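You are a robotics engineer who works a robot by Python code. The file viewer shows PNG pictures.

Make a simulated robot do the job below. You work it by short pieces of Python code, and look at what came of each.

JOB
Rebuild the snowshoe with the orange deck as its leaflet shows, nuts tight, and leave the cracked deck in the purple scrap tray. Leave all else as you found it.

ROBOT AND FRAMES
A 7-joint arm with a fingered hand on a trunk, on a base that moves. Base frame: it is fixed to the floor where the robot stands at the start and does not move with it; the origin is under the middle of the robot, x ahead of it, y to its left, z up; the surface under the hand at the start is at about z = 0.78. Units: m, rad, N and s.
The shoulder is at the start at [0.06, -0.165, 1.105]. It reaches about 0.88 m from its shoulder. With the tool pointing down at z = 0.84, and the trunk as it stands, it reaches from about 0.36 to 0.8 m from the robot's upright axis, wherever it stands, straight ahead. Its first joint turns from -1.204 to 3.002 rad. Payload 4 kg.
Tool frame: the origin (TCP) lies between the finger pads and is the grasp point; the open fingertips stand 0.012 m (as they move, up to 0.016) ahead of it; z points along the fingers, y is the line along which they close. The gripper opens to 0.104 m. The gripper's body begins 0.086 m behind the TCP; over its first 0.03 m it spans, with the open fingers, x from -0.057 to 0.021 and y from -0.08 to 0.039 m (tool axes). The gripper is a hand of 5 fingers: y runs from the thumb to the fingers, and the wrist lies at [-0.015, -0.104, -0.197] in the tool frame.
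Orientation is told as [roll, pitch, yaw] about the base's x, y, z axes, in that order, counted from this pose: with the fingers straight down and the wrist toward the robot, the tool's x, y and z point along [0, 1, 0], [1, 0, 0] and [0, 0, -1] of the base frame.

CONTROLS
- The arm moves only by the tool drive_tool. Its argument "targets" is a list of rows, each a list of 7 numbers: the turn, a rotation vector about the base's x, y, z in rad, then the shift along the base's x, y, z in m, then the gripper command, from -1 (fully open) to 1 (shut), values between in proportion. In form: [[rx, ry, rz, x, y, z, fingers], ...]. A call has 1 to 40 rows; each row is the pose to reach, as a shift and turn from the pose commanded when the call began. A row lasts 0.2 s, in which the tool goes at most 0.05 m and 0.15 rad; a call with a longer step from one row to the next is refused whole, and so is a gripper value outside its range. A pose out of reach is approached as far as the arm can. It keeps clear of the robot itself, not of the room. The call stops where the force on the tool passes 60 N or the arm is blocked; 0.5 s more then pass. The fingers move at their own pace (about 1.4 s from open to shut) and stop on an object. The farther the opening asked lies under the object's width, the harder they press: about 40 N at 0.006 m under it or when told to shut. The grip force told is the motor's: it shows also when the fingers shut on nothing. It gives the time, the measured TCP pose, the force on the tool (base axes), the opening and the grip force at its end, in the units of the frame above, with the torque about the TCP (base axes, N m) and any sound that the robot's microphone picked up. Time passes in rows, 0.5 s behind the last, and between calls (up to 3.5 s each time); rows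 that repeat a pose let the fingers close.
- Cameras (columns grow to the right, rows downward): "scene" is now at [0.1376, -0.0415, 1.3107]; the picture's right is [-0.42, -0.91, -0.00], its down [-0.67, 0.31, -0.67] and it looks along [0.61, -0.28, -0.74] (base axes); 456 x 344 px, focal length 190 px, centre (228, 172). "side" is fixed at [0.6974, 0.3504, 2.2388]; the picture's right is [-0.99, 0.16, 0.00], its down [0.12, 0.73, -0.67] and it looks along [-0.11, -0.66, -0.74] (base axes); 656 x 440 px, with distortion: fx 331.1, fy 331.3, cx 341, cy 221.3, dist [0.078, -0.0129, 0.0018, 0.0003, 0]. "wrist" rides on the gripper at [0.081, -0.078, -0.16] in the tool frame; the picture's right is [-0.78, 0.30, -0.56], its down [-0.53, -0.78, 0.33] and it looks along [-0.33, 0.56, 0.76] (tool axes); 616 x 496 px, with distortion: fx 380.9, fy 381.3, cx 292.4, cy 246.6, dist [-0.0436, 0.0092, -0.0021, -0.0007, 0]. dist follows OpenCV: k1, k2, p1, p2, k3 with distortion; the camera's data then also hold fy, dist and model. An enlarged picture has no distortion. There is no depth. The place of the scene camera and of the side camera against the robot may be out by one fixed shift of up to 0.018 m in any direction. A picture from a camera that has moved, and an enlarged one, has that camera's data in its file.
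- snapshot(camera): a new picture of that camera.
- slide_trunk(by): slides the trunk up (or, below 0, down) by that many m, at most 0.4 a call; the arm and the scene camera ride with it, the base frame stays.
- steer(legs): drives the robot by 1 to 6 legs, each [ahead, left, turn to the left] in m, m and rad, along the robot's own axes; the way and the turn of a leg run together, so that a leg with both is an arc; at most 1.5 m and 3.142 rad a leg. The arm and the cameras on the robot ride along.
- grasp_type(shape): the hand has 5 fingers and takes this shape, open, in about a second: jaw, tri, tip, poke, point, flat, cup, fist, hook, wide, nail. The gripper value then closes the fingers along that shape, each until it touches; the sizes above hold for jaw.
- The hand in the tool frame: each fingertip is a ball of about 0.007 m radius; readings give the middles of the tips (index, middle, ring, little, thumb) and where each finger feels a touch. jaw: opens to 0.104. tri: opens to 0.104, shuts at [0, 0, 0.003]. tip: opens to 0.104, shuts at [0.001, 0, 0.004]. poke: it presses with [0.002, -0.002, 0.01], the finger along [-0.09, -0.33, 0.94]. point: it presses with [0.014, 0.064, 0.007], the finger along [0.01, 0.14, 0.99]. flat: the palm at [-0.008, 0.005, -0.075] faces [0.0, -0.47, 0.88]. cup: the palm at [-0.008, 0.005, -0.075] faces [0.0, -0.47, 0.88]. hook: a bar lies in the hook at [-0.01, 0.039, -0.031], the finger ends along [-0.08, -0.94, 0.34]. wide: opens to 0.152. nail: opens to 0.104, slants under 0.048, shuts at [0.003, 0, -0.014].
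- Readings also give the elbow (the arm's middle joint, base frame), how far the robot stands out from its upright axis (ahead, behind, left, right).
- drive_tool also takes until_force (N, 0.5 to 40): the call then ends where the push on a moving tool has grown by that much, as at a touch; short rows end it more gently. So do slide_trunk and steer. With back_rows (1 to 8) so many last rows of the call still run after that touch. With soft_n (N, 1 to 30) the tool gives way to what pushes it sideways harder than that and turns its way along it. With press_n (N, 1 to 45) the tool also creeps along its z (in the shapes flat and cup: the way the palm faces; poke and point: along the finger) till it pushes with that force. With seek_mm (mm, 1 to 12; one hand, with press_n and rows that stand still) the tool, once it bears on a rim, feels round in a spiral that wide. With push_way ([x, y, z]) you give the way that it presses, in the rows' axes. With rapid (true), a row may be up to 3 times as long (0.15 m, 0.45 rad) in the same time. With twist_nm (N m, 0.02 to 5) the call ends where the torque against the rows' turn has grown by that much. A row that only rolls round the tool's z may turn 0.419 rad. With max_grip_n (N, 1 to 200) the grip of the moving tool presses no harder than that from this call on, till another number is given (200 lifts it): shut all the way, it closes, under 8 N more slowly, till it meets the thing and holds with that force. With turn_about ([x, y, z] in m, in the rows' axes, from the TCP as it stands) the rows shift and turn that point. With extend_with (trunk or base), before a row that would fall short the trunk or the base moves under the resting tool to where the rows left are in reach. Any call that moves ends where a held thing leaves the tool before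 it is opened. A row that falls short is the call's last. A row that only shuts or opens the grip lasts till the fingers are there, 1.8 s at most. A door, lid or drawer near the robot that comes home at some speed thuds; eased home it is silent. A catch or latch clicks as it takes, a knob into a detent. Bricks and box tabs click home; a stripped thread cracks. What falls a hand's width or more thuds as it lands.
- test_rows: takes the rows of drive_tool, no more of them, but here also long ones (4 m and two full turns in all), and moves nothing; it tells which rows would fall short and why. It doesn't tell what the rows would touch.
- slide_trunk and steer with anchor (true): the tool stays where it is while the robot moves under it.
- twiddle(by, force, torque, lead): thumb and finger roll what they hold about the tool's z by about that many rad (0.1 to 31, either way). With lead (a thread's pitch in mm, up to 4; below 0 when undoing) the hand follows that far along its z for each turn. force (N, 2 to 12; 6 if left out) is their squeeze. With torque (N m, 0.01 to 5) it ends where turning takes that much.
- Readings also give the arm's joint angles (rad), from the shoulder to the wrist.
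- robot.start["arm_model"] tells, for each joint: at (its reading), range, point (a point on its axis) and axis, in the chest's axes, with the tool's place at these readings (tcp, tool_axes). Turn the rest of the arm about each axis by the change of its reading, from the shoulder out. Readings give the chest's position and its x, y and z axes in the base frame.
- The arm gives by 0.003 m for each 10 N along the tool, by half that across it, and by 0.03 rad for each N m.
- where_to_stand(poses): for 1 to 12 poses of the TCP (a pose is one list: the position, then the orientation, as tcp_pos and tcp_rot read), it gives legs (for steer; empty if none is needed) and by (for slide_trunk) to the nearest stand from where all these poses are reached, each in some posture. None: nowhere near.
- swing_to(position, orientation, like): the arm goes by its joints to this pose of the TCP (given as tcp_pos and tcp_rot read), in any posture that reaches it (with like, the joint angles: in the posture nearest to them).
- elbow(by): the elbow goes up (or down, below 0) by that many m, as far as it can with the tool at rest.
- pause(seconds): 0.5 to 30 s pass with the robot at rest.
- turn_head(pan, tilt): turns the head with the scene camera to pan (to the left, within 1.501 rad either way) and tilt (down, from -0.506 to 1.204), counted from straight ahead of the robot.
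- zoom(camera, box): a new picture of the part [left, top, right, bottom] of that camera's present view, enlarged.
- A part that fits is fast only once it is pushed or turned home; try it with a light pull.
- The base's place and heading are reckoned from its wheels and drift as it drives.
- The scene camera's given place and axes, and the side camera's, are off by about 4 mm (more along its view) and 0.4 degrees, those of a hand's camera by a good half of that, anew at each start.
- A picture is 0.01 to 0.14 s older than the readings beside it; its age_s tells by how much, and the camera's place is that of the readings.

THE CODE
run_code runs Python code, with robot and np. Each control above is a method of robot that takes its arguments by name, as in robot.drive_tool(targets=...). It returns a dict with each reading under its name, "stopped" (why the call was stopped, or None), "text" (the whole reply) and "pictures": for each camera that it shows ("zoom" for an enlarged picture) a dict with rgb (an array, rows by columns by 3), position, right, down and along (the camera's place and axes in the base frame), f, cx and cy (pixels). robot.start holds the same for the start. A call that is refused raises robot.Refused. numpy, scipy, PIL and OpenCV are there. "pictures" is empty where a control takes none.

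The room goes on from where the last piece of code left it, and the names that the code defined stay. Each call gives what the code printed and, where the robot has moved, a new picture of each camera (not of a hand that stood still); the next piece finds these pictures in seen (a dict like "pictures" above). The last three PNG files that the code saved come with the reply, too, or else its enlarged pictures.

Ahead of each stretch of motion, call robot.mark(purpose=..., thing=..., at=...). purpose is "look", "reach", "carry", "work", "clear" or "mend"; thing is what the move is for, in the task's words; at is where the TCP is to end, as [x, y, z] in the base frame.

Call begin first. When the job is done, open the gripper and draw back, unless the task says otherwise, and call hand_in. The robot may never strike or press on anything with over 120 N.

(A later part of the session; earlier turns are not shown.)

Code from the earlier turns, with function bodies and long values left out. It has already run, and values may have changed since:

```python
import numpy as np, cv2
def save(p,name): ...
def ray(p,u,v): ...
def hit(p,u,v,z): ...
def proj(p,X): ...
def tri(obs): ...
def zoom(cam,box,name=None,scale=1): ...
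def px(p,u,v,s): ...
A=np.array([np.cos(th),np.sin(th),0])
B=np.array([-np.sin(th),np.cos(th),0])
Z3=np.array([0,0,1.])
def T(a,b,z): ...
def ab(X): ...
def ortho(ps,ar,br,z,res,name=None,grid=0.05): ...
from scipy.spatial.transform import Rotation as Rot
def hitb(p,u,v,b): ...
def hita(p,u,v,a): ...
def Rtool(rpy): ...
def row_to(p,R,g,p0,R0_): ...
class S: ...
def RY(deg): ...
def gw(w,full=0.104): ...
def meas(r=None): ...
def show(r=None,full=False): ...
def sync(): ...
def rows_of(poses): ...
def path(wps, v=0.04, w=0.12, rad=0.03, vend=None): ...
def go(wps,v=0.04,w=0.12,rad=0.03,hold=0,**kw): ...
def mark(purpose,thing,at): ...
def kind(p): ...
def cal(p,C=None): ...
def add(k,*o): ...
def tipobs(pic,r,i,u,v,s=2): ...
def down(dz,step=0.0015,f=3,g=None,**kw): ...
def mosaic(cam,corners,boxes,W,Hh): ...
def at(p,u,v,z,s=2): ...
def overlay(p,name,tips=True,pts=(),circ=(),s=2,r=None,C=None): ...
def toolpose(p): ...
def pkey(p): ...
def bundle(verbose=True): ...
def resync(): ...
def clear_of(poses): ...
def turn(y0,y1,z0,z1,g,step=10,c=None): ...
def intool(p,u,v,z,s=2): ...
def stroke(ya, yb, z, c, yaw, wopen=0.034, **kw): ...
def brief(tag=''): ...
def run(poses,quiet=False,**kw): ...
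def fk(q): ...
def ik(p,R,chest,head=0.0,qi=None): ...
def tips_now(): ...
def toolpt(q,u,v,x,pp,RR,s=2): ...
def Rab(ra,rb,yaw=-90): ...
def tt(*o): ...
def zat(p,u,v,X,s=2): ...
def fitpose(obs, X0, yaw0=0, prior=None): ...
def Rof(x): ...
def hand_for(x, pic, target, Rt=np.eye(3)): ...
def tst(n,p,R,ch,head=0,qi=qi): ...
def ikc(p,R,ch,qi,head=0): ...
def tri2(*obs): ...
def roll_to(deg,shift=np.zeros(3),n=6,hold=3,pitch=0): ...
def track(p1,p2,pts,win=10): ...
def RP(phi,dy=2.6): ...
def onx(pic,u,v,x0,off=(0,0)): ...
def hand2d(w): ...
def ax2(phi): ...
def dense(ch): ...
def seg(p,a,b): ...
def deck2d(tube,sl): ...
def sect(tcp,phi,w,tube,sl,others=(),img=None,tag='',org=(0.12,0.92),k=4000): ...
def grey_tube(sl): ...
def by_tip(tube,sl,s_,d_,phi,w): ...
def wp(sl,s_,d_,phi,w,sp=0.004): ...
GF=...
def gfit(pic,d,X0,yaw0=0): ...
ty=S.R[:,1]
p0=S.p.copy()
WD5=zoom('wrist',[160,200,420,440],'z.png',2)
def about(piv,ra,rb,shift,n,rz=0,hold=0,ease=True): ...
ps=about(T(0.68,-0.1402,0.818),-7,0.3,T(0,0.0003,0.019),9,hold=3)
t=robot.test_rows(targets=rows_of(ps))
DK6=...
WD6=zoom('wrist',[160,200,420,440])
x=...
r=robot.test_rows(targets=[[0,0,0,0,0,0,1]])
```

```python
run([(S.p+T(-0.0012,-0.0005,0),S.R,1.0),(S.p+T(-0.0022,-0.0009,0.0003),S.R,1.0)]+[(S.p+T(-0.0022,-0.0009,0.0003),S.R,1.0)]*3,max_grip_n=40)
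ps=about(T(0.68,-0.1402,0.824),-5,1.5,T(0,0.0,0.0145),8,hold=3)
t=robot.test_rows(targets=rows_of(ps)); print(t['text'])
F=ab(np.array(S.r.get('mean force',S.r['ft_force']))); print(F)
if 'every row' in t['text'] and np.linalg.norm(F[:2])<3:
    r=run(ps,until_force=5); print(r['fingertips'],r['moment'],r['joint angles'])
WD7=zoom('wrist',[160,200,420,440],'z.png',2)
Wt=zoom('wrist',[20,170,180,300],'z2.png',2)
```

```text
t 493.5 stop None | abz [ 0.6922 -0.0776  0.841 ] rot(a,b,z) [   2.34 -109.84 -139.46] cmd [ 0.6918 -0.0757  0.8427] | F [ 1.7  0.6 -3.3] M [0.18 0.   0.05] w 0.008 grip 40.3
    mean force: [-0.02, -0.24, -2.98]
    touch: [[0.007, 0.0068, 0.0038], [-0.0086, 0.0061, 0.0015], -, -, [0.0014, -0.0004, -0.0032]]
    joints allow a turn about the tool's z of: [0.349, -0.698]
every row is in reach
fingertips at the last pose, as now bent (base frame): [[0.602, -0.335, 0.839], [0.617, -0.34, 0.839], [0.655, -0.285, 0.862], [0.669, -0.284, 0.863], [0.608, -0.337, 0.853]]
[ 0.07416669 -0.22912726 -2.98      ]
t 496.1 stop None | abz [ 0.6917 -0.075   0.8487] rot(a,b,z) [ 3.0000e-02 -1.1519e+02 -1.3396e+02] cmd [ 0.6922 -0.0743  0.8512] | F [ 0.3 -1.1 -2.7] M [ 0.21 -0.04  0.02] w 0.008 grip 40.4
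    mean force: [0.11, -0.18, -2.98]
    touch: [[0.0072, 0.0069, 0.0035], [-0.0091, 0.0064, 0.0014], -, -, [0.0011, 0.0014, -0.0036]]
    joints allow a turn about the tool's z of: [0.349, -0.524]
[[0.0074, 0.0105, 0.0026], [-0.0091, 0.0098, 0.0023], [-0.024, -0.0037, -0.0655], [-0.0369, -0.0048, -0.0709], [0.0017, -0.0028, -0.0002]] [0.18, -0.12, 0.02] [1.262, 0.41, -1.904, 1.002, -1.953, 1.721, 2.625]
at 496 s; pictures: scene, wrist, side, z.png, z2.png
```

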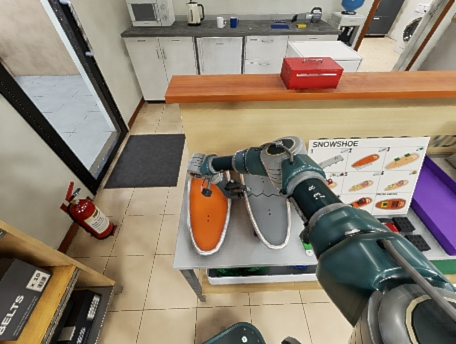

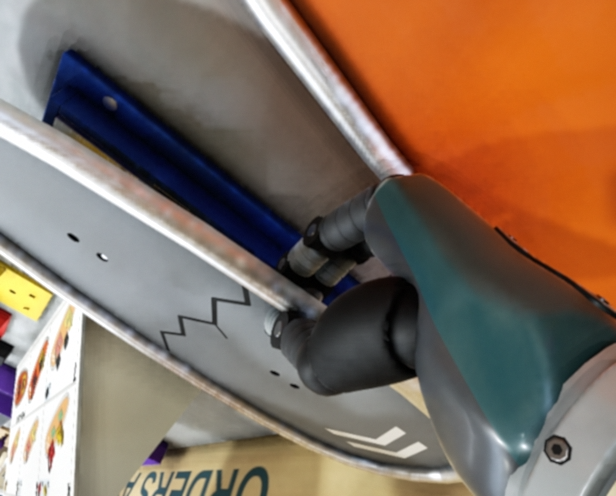

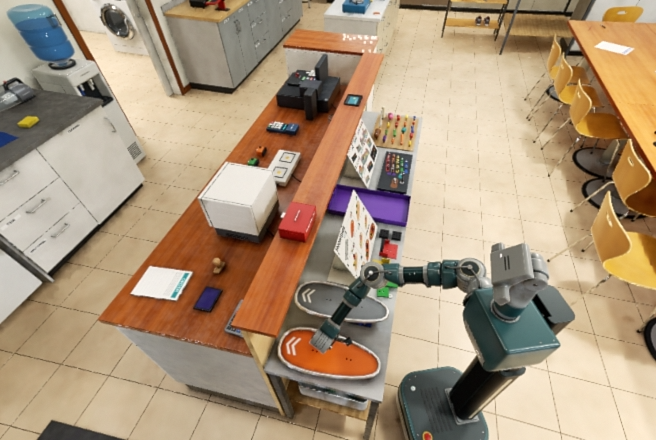

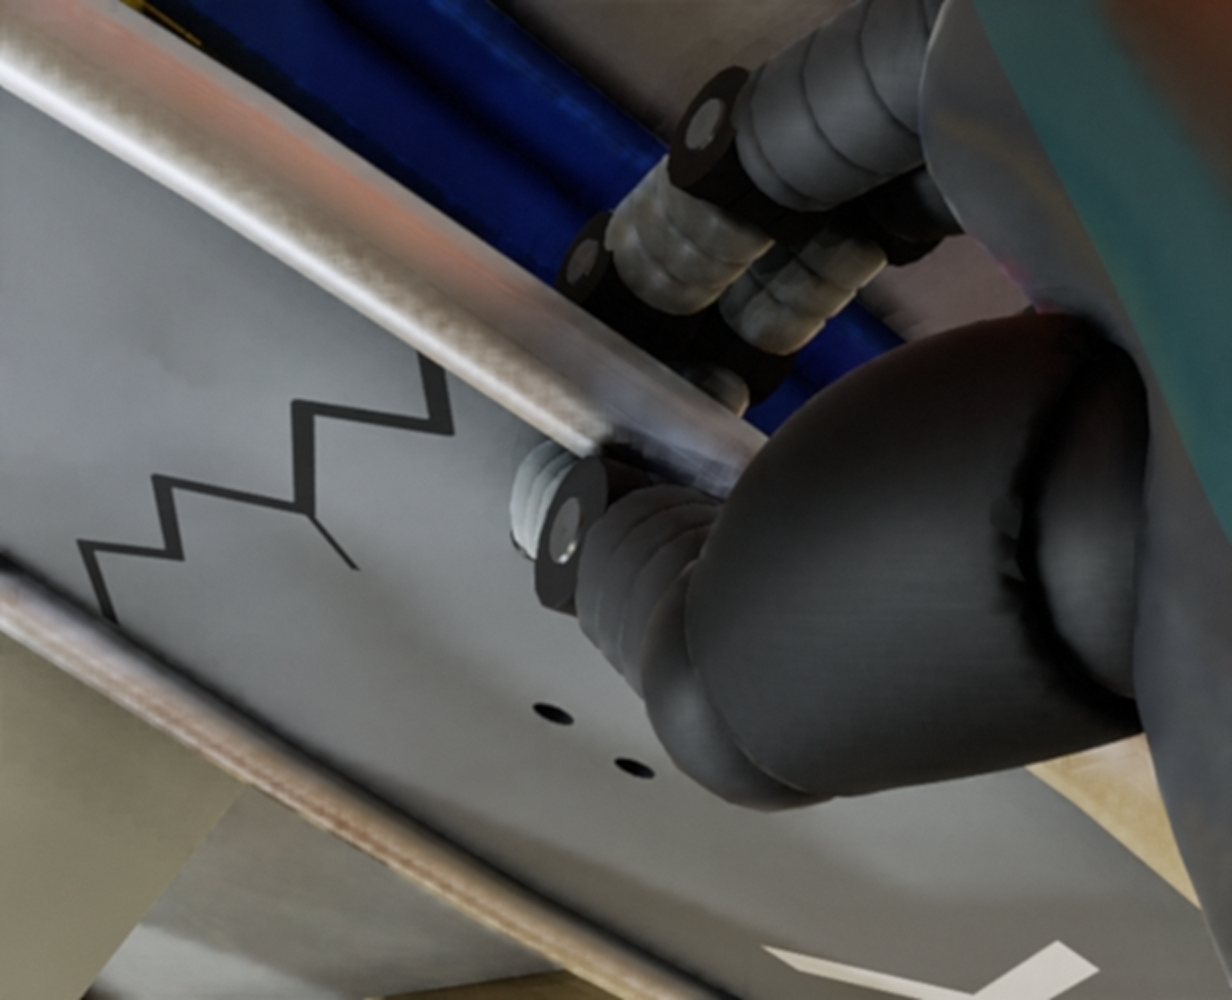

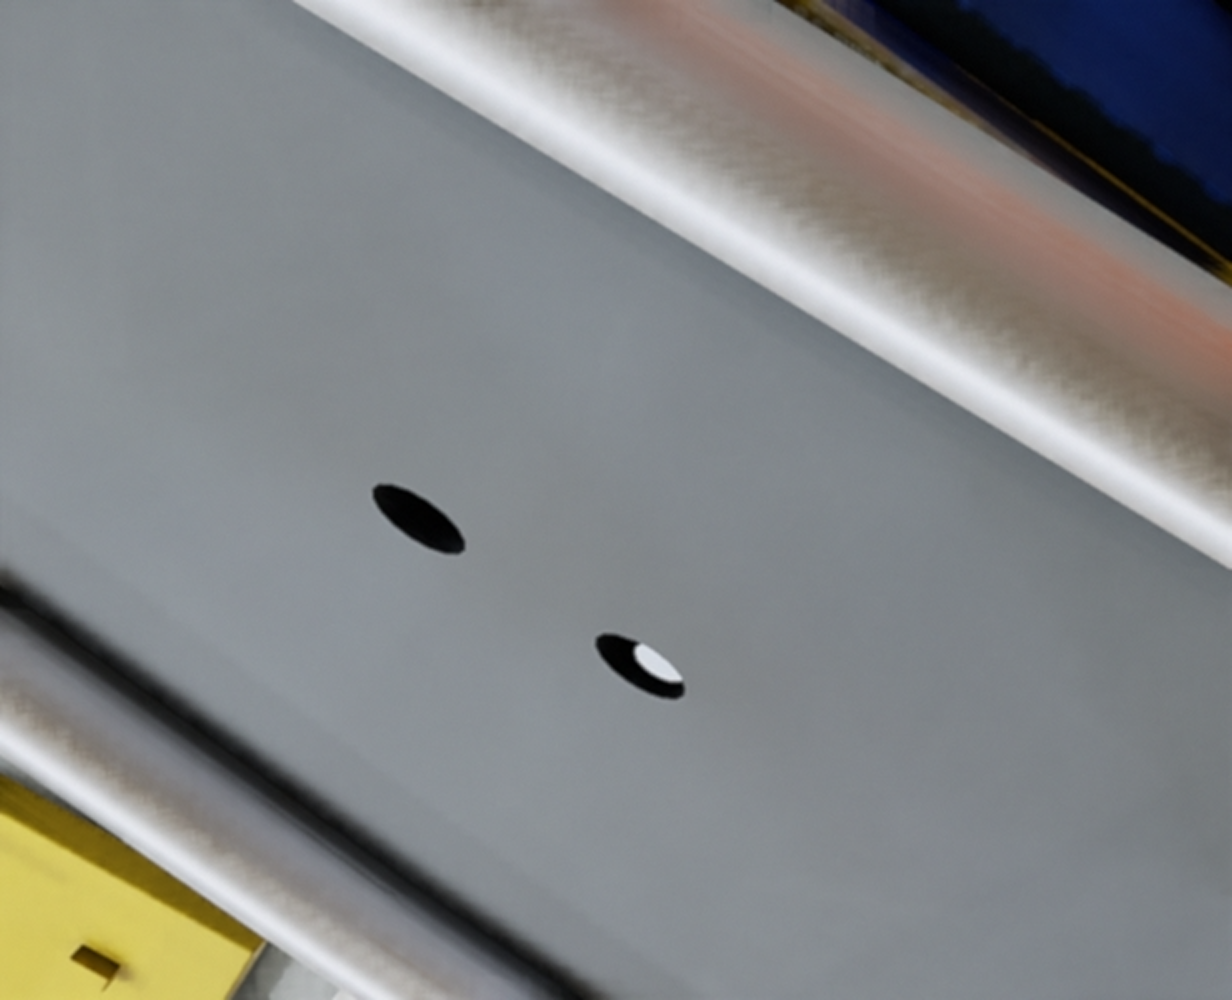

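```python
WD7=zoom('wrist',[160,200,420,440])
x=gfit(WD7,dict(n1=(441,425),n2=(303,408),n3=(305,508),n4=(162,483),n5=(175,553),n6=(87,547),cL=(1058,940),cR=(762,946),P=(634,768),H=(553,714)),[0.7378,-0.14,0.84])
for k in ('P','H','RH','RP'): print(k,np.round(ab(T(*x[:3])+Rof(x)@T(*GF[k])),4))
pp,RR=toolpose(WD7)
DinT=(RR.T@(T(*x[:3])-pp),RR.T@Rof(x))
# outline (tube centre line) relative to the front stud hole
half=[(0.9005,0.0),(0.899,0.02),(0.888,0.046),(0.862,0.068),(0.82,0.0815),(0.76,0.0865),(0.70,0.0855),(0.64,0.080),(0.585,0.070),(0.53,0.056),(0.49,0.037),(0.474,0.018),(0.472,0)]
OUT=np.array([T(a-0.7378,s*b,0.002) for a,b in half for s in (1,-1)])
def deckpts(p,R,D=None):
    D=D or DinT; return np.array([ab(p+R@(D[0]+D[1]@o)) for o in OUT])
d=deckpts(pp,RR); print(d.min(0),d.max(0))
print(S.r['text'])
```

```text
origin [ 0.7359 -0.1395  0.8451] tilt a,b / yaw [ 5.3  -2.05  0.64] rms mm 0.206
tube [ 0.6909 -0.0551  0.8533] in tool [ 0.0003  0.0001 -0.0196] plate normal in tool [ 0.079 -0.995 -0.061] tcp [ 0.692  -0.0745  0.8504]
P [ 0.7538 -0.1394  0.8458]
H [ 0.7359 -0.1395  0.8451]
RH [ 0.606  -0.1408  0.8403]
RP [ 0.588  -0.1409  0.8397]
[ 0.47017989 -0.22563421  0.83431969] [ 0.89837249 -0.05338029  0.8578897 ]
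time_s: 496.1
tcp_pos: [0.6092, -0.3361, 0.8487]
tcp_rot: [0.244, 1.415, 1.46]
ft_force: [-0.1, -1.1, -2.7]
mean force: [0.11, -0.18, -2.98]
moment: [0.18, -0.12, 0.02]
width: 0.008
grip_force: 40.4
shape: tri
fingertips: [[0.0074, 0.0105, 0.0026], [-0.0091, 0.0098, 0.0023], [-0.024, -0.0037, -0.0655], [-0.0369, -0.0048, -0.0709], [0.0017, -0.0028, -0.0002]]
touch: [[0.0072, 0.0069, 0.0035], [-0.0091, 0.0064, 0.0014], -, -, [0.0011, 0.0014, -0.0036]]
joint angles: [1.262, 0.41, -1.904, 1.002, -1.953, 1.721, 2.625]
elbow: [0.4547, -0.3196, 1.15]
joints allow a turn about the tool's z of: [0.349, -0.524]
trunk travel left (down, up): [-0.745, 0.165]
robot x, y, heading: [0.0927, -0.0382, -0.002]
stands out: [0.659, 0.24, 0.24, 0.363]
chest position: [0.0958, -0.0405, 1.2494]
chest axes: [[1.0, -0.0006, -0.0036], [0.0006, 1.0, 0.0025], [0.0036, -0.0025, 1.0]]
head pan, tilt: [-0.429, 0.831]
at 496 s; pictures: 481_zoom.png
```

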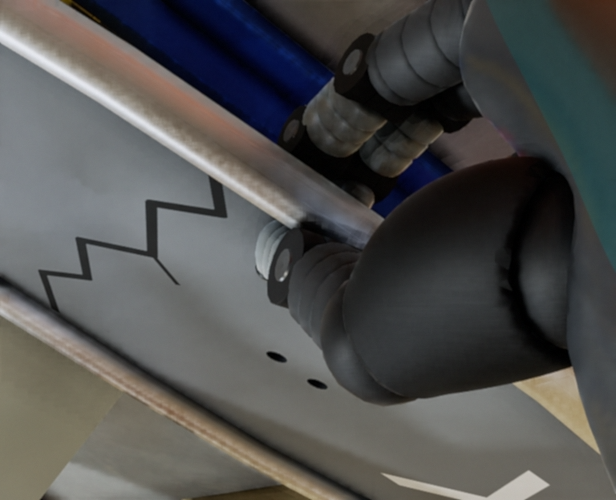

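```python
def Rdeck(sl,pitch=0,yaw=0,D=None):
    D=D or DinT
    return Rot.from_rotvec(np.radians(yaw)*Z3).as_matrix()@Rot.from_rotvec(np.radians(pitch)*B).as_matrix()@Rot.from_rotvec(np.radians(sl)*A).as_matrix()@D[1].T
def leafd(P,a0,b0,b1,L=0.305):
    t=np.clip((P[:,0]-a0)*0.5+(P[:,2]-0.79)*0.866,0,L); Q_=np.c_[a0+0.5*t,np.clip(P[:,1],b0,b1),0.79+0.866*t]; return np.linalg.norm(P-Q_,axis=1)
HS={'cam':([0.085,-0.085,-0.17],0.033),'wrist':([-0.015,-0.104,-0.197],0.062),'flange':([-0.015,-0.06,-0.135],0.04)}
for i,xx in enumerate((0.01,-0.015,-0.043)):
    HS['kn%d'%i]=([xx,0.027,-0.085],0.014); HS['pip%d'%i]=([xx,0.03,-0.035],0.011); HS['bk%d'%i]=([xx,0.005,-0.115],0.02)
def clear2(poses,off=np.zeros(3),deck=True):
    best={}
    for j,(p,R,g) in enumerate(poses):
        P_=np.array([ab(p+R@np.array(c)) for c,r in HS.values()]); rr=np.array([r for c,r in HS.values()]); nm=list(HS)
        if deck:
            d=deckpts(p,R); d=np.vstack([d,(d[2:]+d[:-2])/2]); P_=np.vstack([P_,d]); rr=np.r_[rr,[0.007]*len(d)]; nm+=['deck']*len(d)
        P_=P_-off
        for o,dd in (('leaf1',leafd(P_,0.598,-0.695,-0.27)),('leaf2',leafd(P_,0.715,-1.44,-1.015)),('counter',np.hypot(np.maximum(0.822-P_[:,0],0),np.maximum(np.maximum(1.148-P_[:,2],P_[:,2]-1.178),0))),('panel',0.93-P_[:,0])):
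            k=np.argmin(dd-rr)
            if (dd-rr)[k]<best.get(o,(9,))[0]: best[o]=(round(float((dd-rr)[k]),3),nm[k],j)
    return best
print(np.round(np.degrees(Rot.from_matrix(Rdeck(5.3,-2.05,0.64)@S.R.T).as_rotvec()),2))
Rc_=Rdeck(7,0,0)
wps=[(S.p+[0,0,0.016],None,1.0,0.006),(T(0.685,-0.072,0.90),Rc_,1.0,0.02),(T(0.655,-0.072,1.108),Rc_,1.0,0.03)]
ps=path(wps,w=0.05,rad=0.01); print(len(ps),clear2(ps)); d=deckpts(*ps[-1][:2]); print(d.min(0),d.max(0))
t=robot.test_rows(targets=rows_of(ps)); print(t['text'])
ch=np.array(S.r['chest position']); qq=np.array(S.r['joint angles'])
tst('high',ps[-1][0],Rc_,ch,qi=qq)
SH=T(-0.035,-0.68,0)
print(clear2([(ps[-1][0]+SH*t,Rc_,1) for t in np.linspace(0,1,30)]))
for n,p,R in [('a',T(0.63,-0.83,1.09),Rdeck(42)),('b',T(0.683,-0.843,0.9),Rdeck(45)),('c',T(0.683,-0.785,0.82),RP(22))]:
    tst(n,p,R,ch+SH,qi=qq); print(clear2([(p,R,1)],deck=n!='c'))
```

```text
[-1.04  0.64  0.28]
13 {'leaf1': (0.04, 'deck', 9), 'leaf2': (0.783, 'deck', 2), 'counter': (0.032, 'deck', 12), 'panel': (0.025, 'deck', 2)}
[ 0.43217284 -0.22330171  1.09055056] [ 0.86067284 -0.05159123  1.11163396]
every row is in reach
fingertips at the last pose, as now bent (base frame): [[0.568, -0.319, 1.096], [0.584, -0.323, 1.096], [0.623, -0.269, 1.118], [0.636, -0.268, 1.119], [0.575, -0.32, 1.109]]
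high margin 0.21 [ 2.05  0.47 -2.36  1.5  -1.32  1.8   2.66] elbow [ 0.533 -0.151  1.38 ] wrist [0.674 0.103 1.245]
{'leaf1': (0.03, 'deck', 3), 'leaf2': (0.151, 'deck', 29), 'counter': (0.032, 'deck', 4), 'panel': (0.062, 'deck', 0)}
a margin 0.43 [ 2.11  1.05 -2.14  1.68 -1.38  1.58  2.43] elbow [ 0.445 -1.01   1.335] wrist [ 0.649 -0.765  1.303]
{'leaf1': (0.11, 'kn2', 0), 'leaf2': (0.085, 'deck', 0), 'counter': (0.054, 'deck', 0), 'panel': (0.087, 'deck', 0)}
b margin 0.72 [ 1.48  1.   -1.85  1.38 -1.59  1.29  2.28] elbow [ 0.474 -0.986  1.228] wrist [ 0.702 -0.789  1.116]
{'leaf1': (0.046, 'bk2', 0), 'leaf2': (0.057, 'deck', 0), 'counter': (0.063, 'wrist', 0), 'panel': (0.034, 'deck', 0)}
c margin 0.88 [ 1.23  0.97 -1.69  1.27 -1.4   0.98  2.12] elbow [ 0.468 -0.982  1.179] wrist [ 0.699 -0.807  1.042]
{'leaf1': (0.022, 'kn0', 0), 'leaf2': (0.189, 'wrist', 0), 'counter': (0.101, 'wrist', 0), 'panel': (0.169, 'wrist', 0)}
at 496 s; pictures: scene, wrist, side
```

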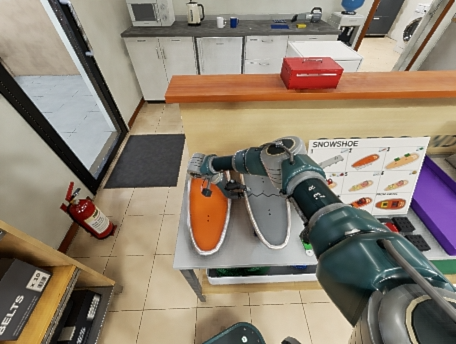

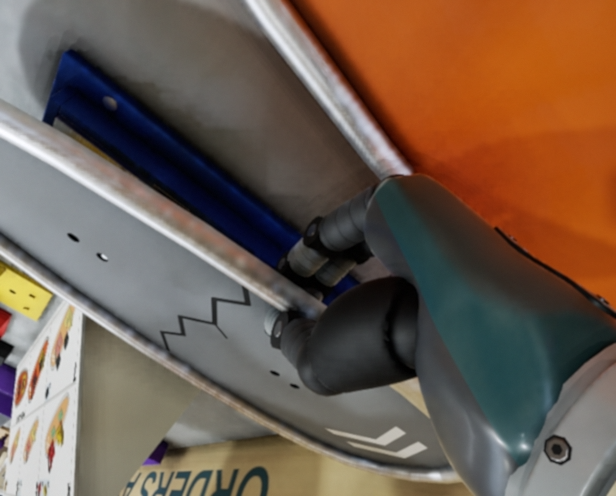

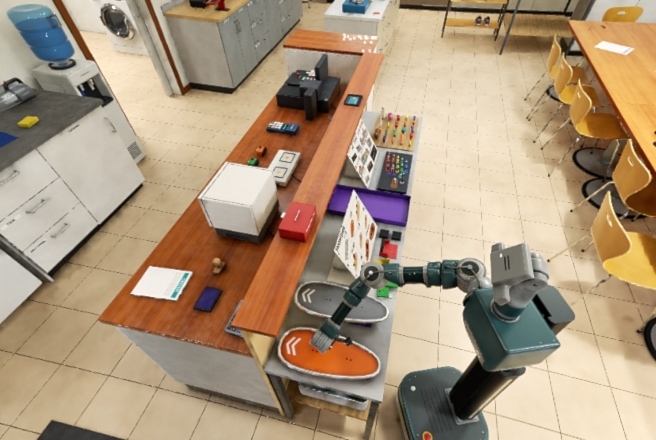

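```python
wps=[(S.p+[0,0,0.016],None,1.0,0.006),(T(0.683,-0.072,0.90),Rc_,1.0,0.02),(T(0.645,-0.072,1.108),Rc_,1.0,0.03)]
ps=path(wps,w=0.05,rad=0.01); print(len(ps),clear2(ps))
t=robot.test_rows(targets=rows_of(ps)); print(t['text'].split('\n')[0])
if 'every row' in t['text']:
    r=run(ps); print(r['joint angles'],r['chest position'])
    WD8=zoom('wrist',[160,200,420,440],'z.png',2)
    DS8=zoom('scene',[210,150,310,260],'z2.png',2)
    DK8=zoom('side',[270,275,400,390],'z3.png',2)
```

```text
13 {'leaf1': (0.04, 'deck', 7), 'leaf2': (0.783, 'deck', 2), 'counter': (0.033, 'deck', 12), 'panel': (0.025, 'deck', 2)}
every row is in reach
t 499.2 stop None | abz [ 0.6471 -0.0722  1.1062] rot(a,b,z) [  -2.8  -114.04 -133.12] cmd [ 0.645 -0.072  1.108] | F [-0.2  0.3 -3.7] M [ 0.19 -0.01  0.01] w 0.0071 grip 40.3
    touch: [[0.0092, 0.006, 0.0033], [-0.0089, 0.0064, 0.0025], -, -, [0.0018, 0.0003, -0.003]]
    joints allow a turn about the tool's z of: [0.349, -0.698]
[1.95, 0.539, -2.178, 1.541, -1.442, 1.937, 2.728] [0.0954, -0.0407, 1.2491]
at 499 s; pictures: scene, wrist, side, z.png, z2.png, z3.png
```

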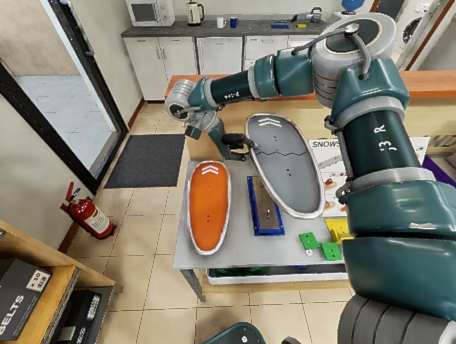

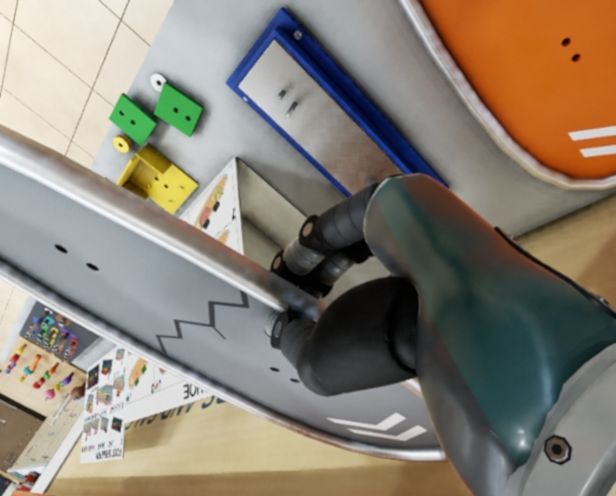

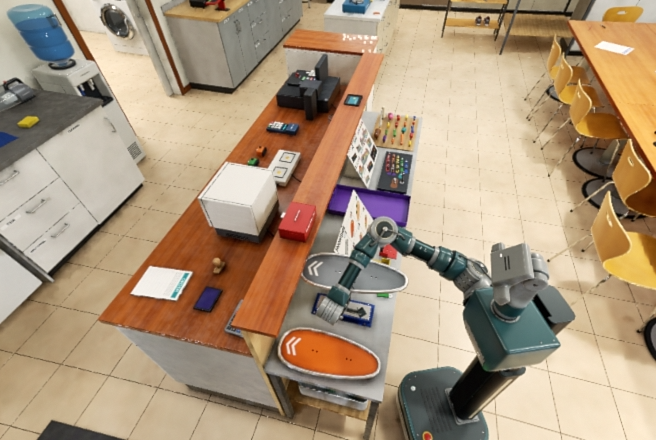

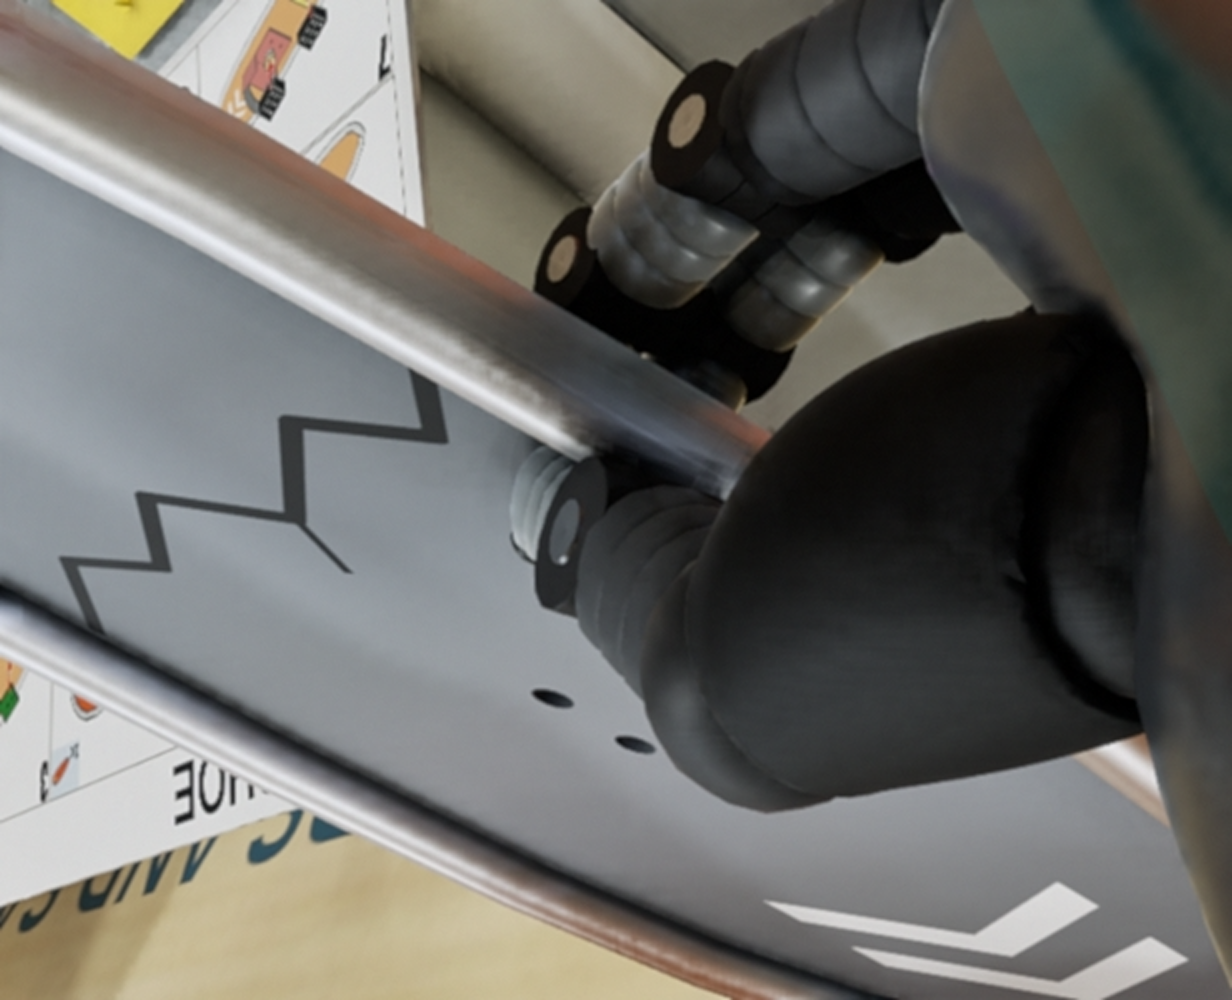

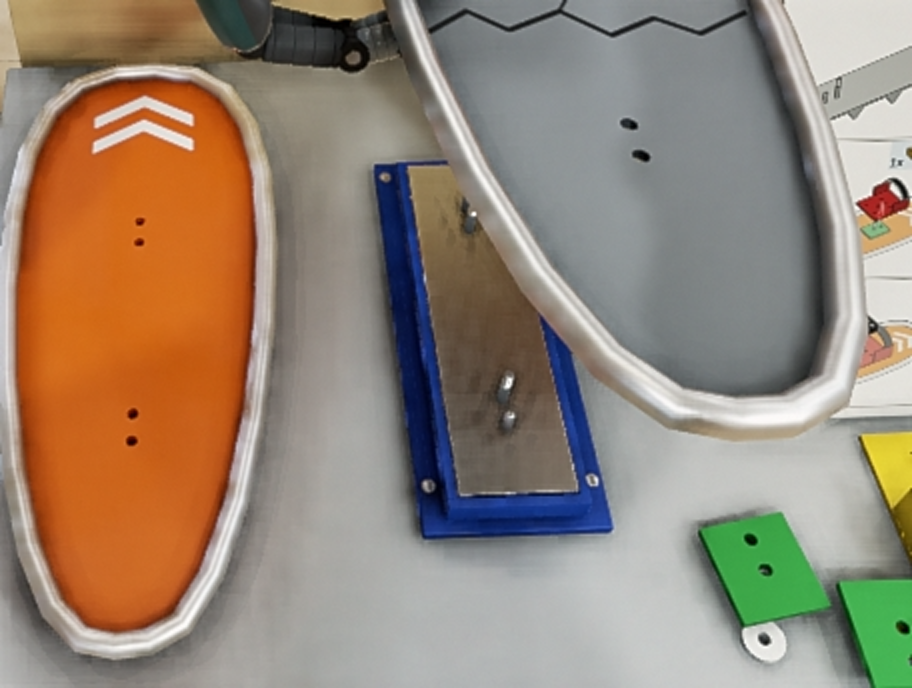

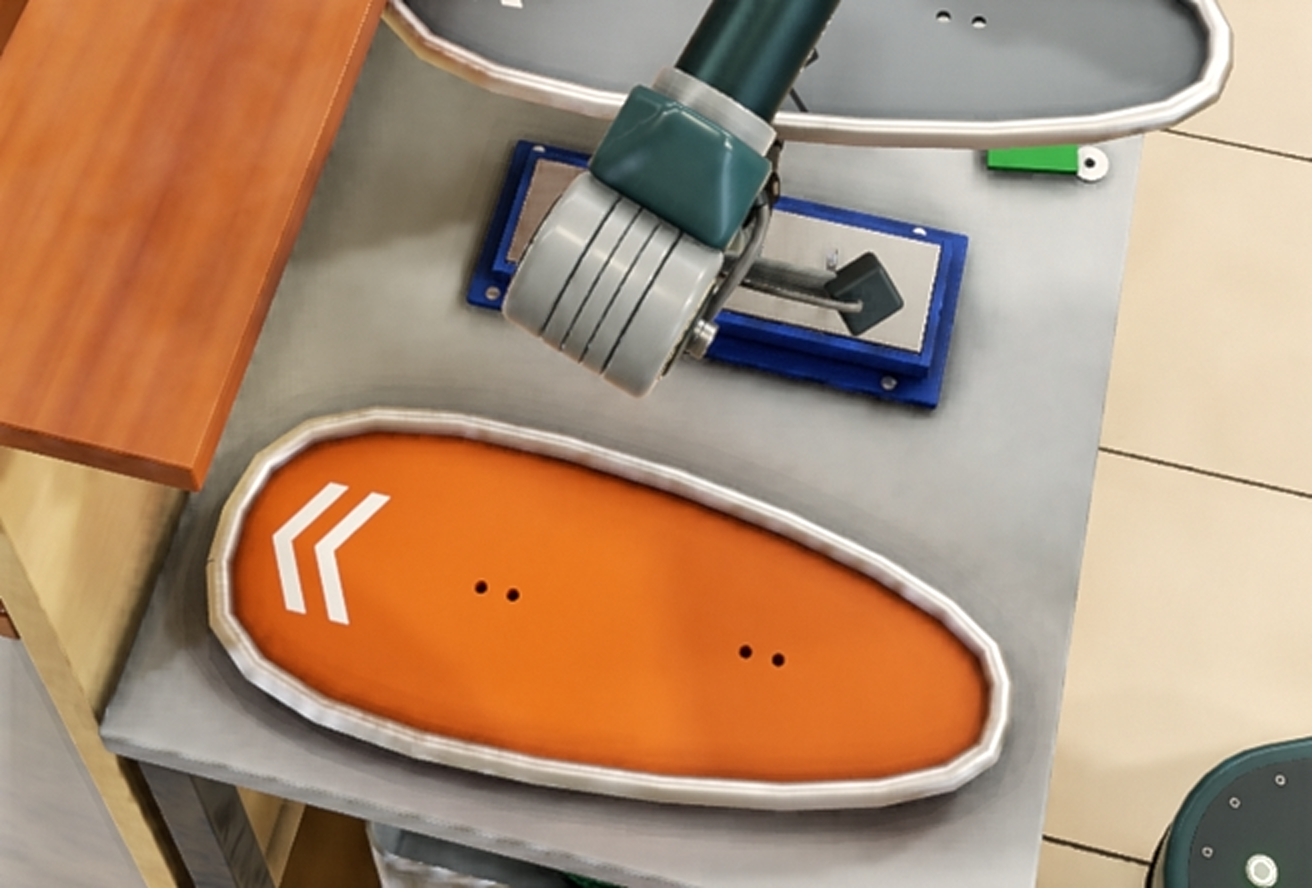

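```python
WD8=zoom('wrist',[160,200,420,440])
x=gfit(WD8,dict(n1=(434,433),n2=(292,422),n3=(294,516),n4=(147,499),n5=(160,565),n6=(70,563),cL=(1058,882),cR=(764,901),P=(635,744),H=(552,699)),[0.69,-0.14,1.1])
pp,RR=toolpose(WD8); DinT=(RR.T@(T(*x[:3])-pp),RR.T@Rof(x))
d=deckpts(pp,RR); print(np.round(d[::2][[0,3,5,7,9,12]],3),np.round(d[1::2][[0,3,5,7,9,12]],3))
print(clear2([(pp+SH*t,RR,1) for t in np.linspace(0,1,30)]))
DK8=zoom('side',[290,180,420,300],'z.png',2)
```

```text
origin [ 0.6887 -0.1371  1.097 ] tilt a,b / yaw [4.48 4.61 0.01] rms mm 0.226
tube [ 0.6455 -0.0523  1.1092] in tool [ 0.0005  0.0002 -0.0199] plate normal in tool [ 0.001 -0.997 -0.073] tcp [ 0.6465 -0.0719  1.1063]
[[ 0.851 -0.137  1.086]
 [ 0.813 -0.069  1.094]
 [ 0.711 -0.051  1.104]
 [ 0.592 -0.058  1.113]
 [ 0.482 -0.082  1.12 ]
 [ 0.424 -0.138  1.12 ]] [[ 0.851 -0.137  1.086]
 [ 0.812 -0.205  1.084]
 [ 0.711 -0.223  1.09 ]
 [ 0.591 -0.217  1.101]
 [ 0.482 -0.194  1.111]
 [ 0.424 -0.138  1.12 ]]
{'leaf1': (0.025, 'deck', 18), 'leaf2': (0.153, 'deck', 29), 'counter': (0.047, 'deck', 0), 'panel': (0.072, 'deck', 0)}
at 499 s; pictures: z.png
```

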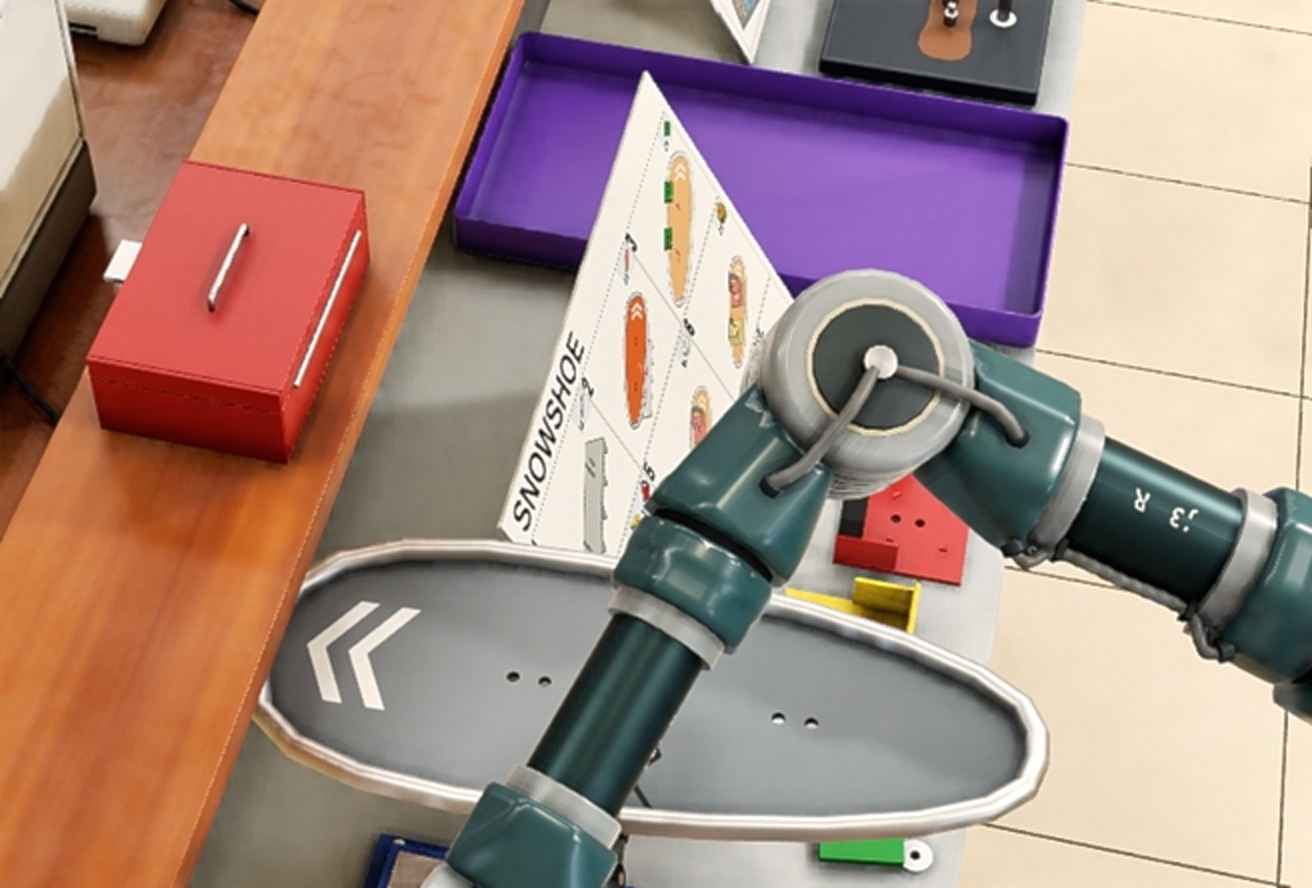

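```python
ps=about(S.p.copy(),0,-4.6,T(0,0,0.004),3)
t=robot.test_rows(targets=rows_of(ps)); print(t['text'].split('\n')[0])
r=run(ps)
w1=zoom('wrist',[160,200,420,440])
pts0=np.array([(434,433),(292,422),(294,516),(147,499),(160,565),(70,563),(1058,882),(764,901),(635,744),(552,699)])/2-0.25
print(np.round(track(WD8,w1,pts0,15)-pts0,1).tolist())
pp,RR=toolpose(w1); print(clear2([(pp+SH*t,RR,1) for t in np.linspace(0,1,30)]))
if np.abs(track(WD8,w1,pts0,15)-pts0)[:6].max()<5:
    p_before=S.p.copy(); o0=np.array(r['robot x, y, heading'])
    r=robot.steer(legs=[[float(SH[0]),float(SH[1]),0.0]]); S.r=r; print(r['text'])
    WD9=zoom('wrist',[160,200,420,440],'z.png',2)
```

```text
every row is in reach
t 500.4 stop None | abz [ 0.6459 -0.0726  1.1112] rot(a,b,z) [   2.79 -115.83 -135.72] cmd [ 0.645 -0.072  1.112] | F [-0.6  0.2 -3.2] M [0.19 0.02 0.01] w 0.0071 grip 40.1
    touch: [[0.0089, 0.0064, 0.0027], [-0.0087, 0.0064, 0.0018], -, -, [0.0005, 0.0, -0.0027]]
    joints allow a turn about the tool's z of: [0.175, -0.698]
[[-0.1, -0.7], [-0.3, -0.8], [-1.0, -1.2], [-1.2, -1.4], [-1.7, -1.7], [-1.8, -1.8], [-2.9, -0.1], [-4.6, -0.9], [-2.0, -0.5], [-1.7, -0.6]]
{'leaf1': (0.039, 'deck', 16), 'leaf2': (0.157, 'deck', 29), 'counter': (0.029, 'deck', 4), 'panel': (0.071, 'deck', 0)}
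time_s: 504.9
tcp_pos: [0.2799, -0.9252, 1.1114]
tcp_rot: [-0.035, 1.417, 1.182]
ft_force: [-0.3, -0.6, -3.3]
moment: [0.18, -0.08, 0.0]
width: 0.0078
grip_force: 40.0
shape: tri
fingertips: [[0.0078, 0.0101, 0.0025], [-0.0084, 0.0089, 0.002], [-0.024, -0.0037, -0.0655], [-0.0369, -0.0048, -0.0709], [0.0017, -0.0028, -0.0002]]
touch: [[0.0068, 0.0063, 0.0029], [-0.0088, 0.0052, 0.0018], -, -, [0.001, 0.0004, -0.0033]]
joint angles: [1.974, 0.55, -2.18, 1.592, -1.478, 1.923, 2.798]
elbow: [0.1458, -0.9752, 1.3599]
trunk travel left (down, up): [-0.745, 0.165]
robot x, y, heading: [-0.1988, -0.6483, 0.003]
stands out: [0.611, 0.24, 0.24, 0.412]
chest position: [-0.1936, -0.6504, 1.2512]
chest axes: [[1.0, 0.0004, -0.0034], [-0.0004, 1.0, 0.0019], [0.0034, -0.0019, 1.0]]
head pan, tilt: [-0.429, 0.831]
at 505 s; pictures: scene, wrist, side, z.png
```

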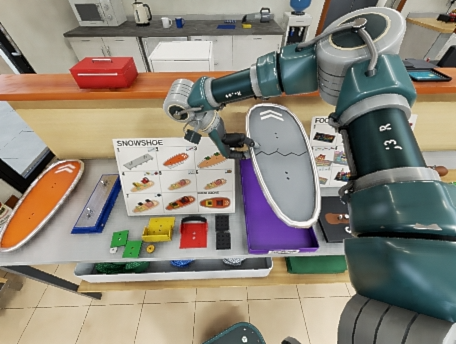

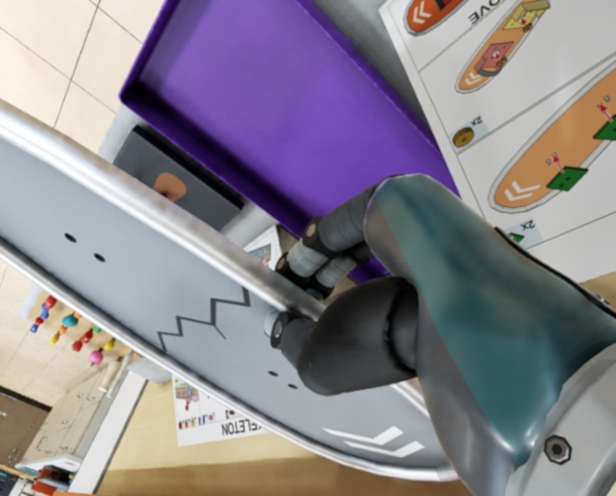

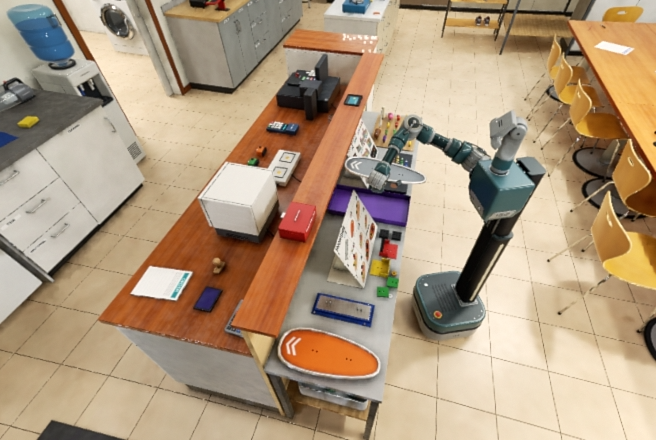

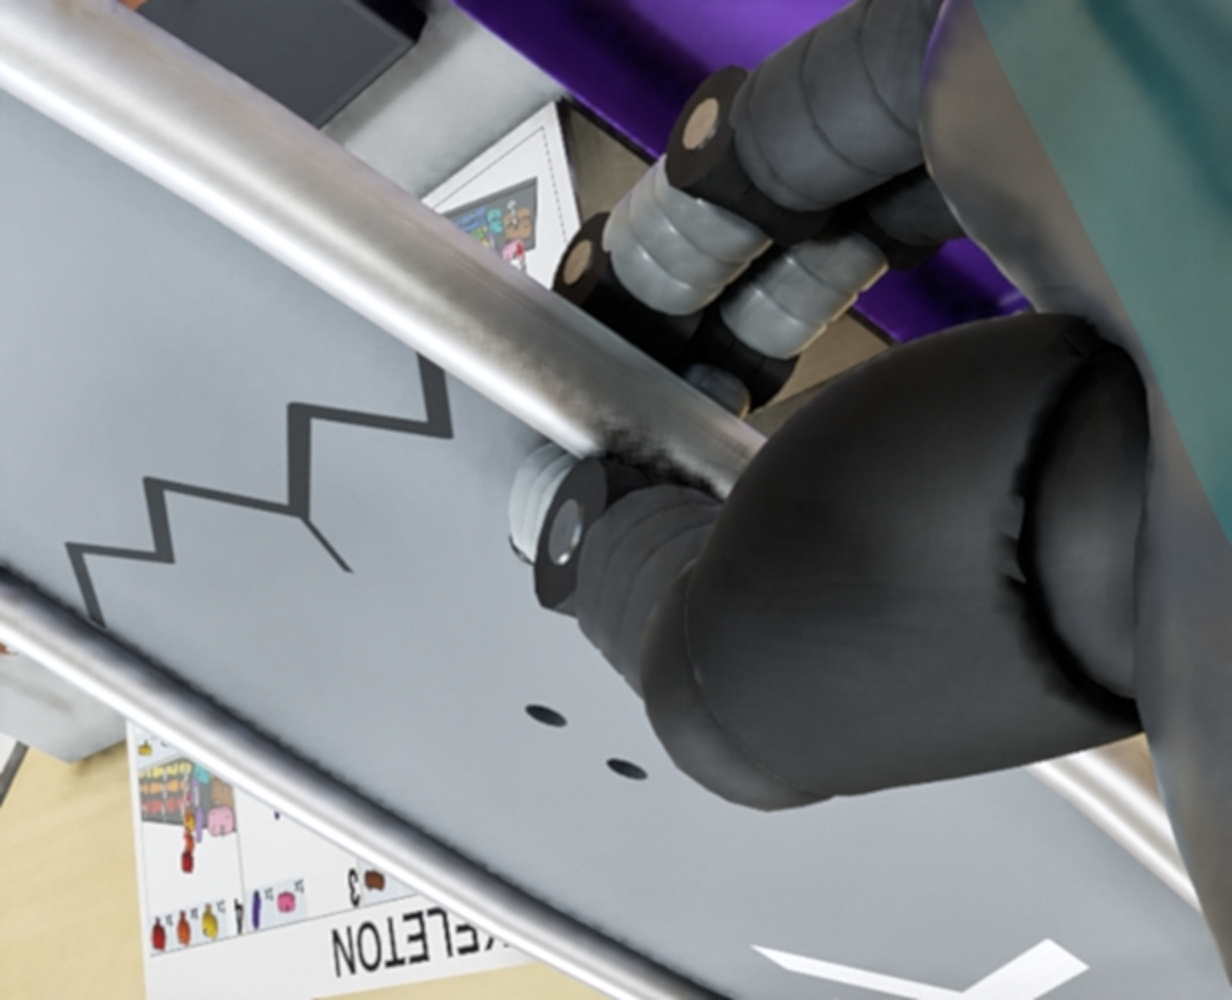

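```python
sync(); show()
WD9=zoom('wrist',[160,200,420,440])
x=gfit(WD9,dict(n1=(440,428),n2=(300,411),n3=(299,510),n4=(154,485),n5=(165,556),n6=(76,550),cL=(1048,939),cR=(752,945),P=(627,769),H=(545,716)),[0.66,-0.81,1.1])
pp,RR=toolpose(WD9); DinT=(RR.T@(T(*x[:3])-pp),RR.T@Rof(x)); S.p=(S.p+pp)/2
TS=zoom('scene',[205,175,345,275],'z.png',2)
TW=zoom('wrist',[100,0,500,290],'z2.png',2)
TD=zoom('side',[320,135,440,235],'z3.png',2)
```

```text
t 504.9 stop None | abz [ 0.6153 -0.7455  1.1114] rot(a,b,z) [   2.8  -116.05 -135.43] cmd [ 0.6153 -0.7455  1.1114] | F [-0.  -0.7 -3.3] M [ 0.2 -0.   0. ] w 0.0078 grip 40.0
    touch: [[0.0068, 0.0063, 0.0029], [-0.0088, 0.0052, 0.0018], -, -, [0.001, 0.0004, -0.0033]]
origin [ 0.657  -0.8114  1.1076] tilt a,b / yaw [ 4.98 -4.07 -0.19] rms mm 0.245
tube [ 0.6132 -0.7262  1.1139] in tool [ 0.     -0.0002 -0.0197] plate normal in tool [ 0.073 -0.995 -0.069] tcp [ 0.6141 -0.7456  1.1107]
at 505 s; pictures: z.png, z2.png, z3.png
```

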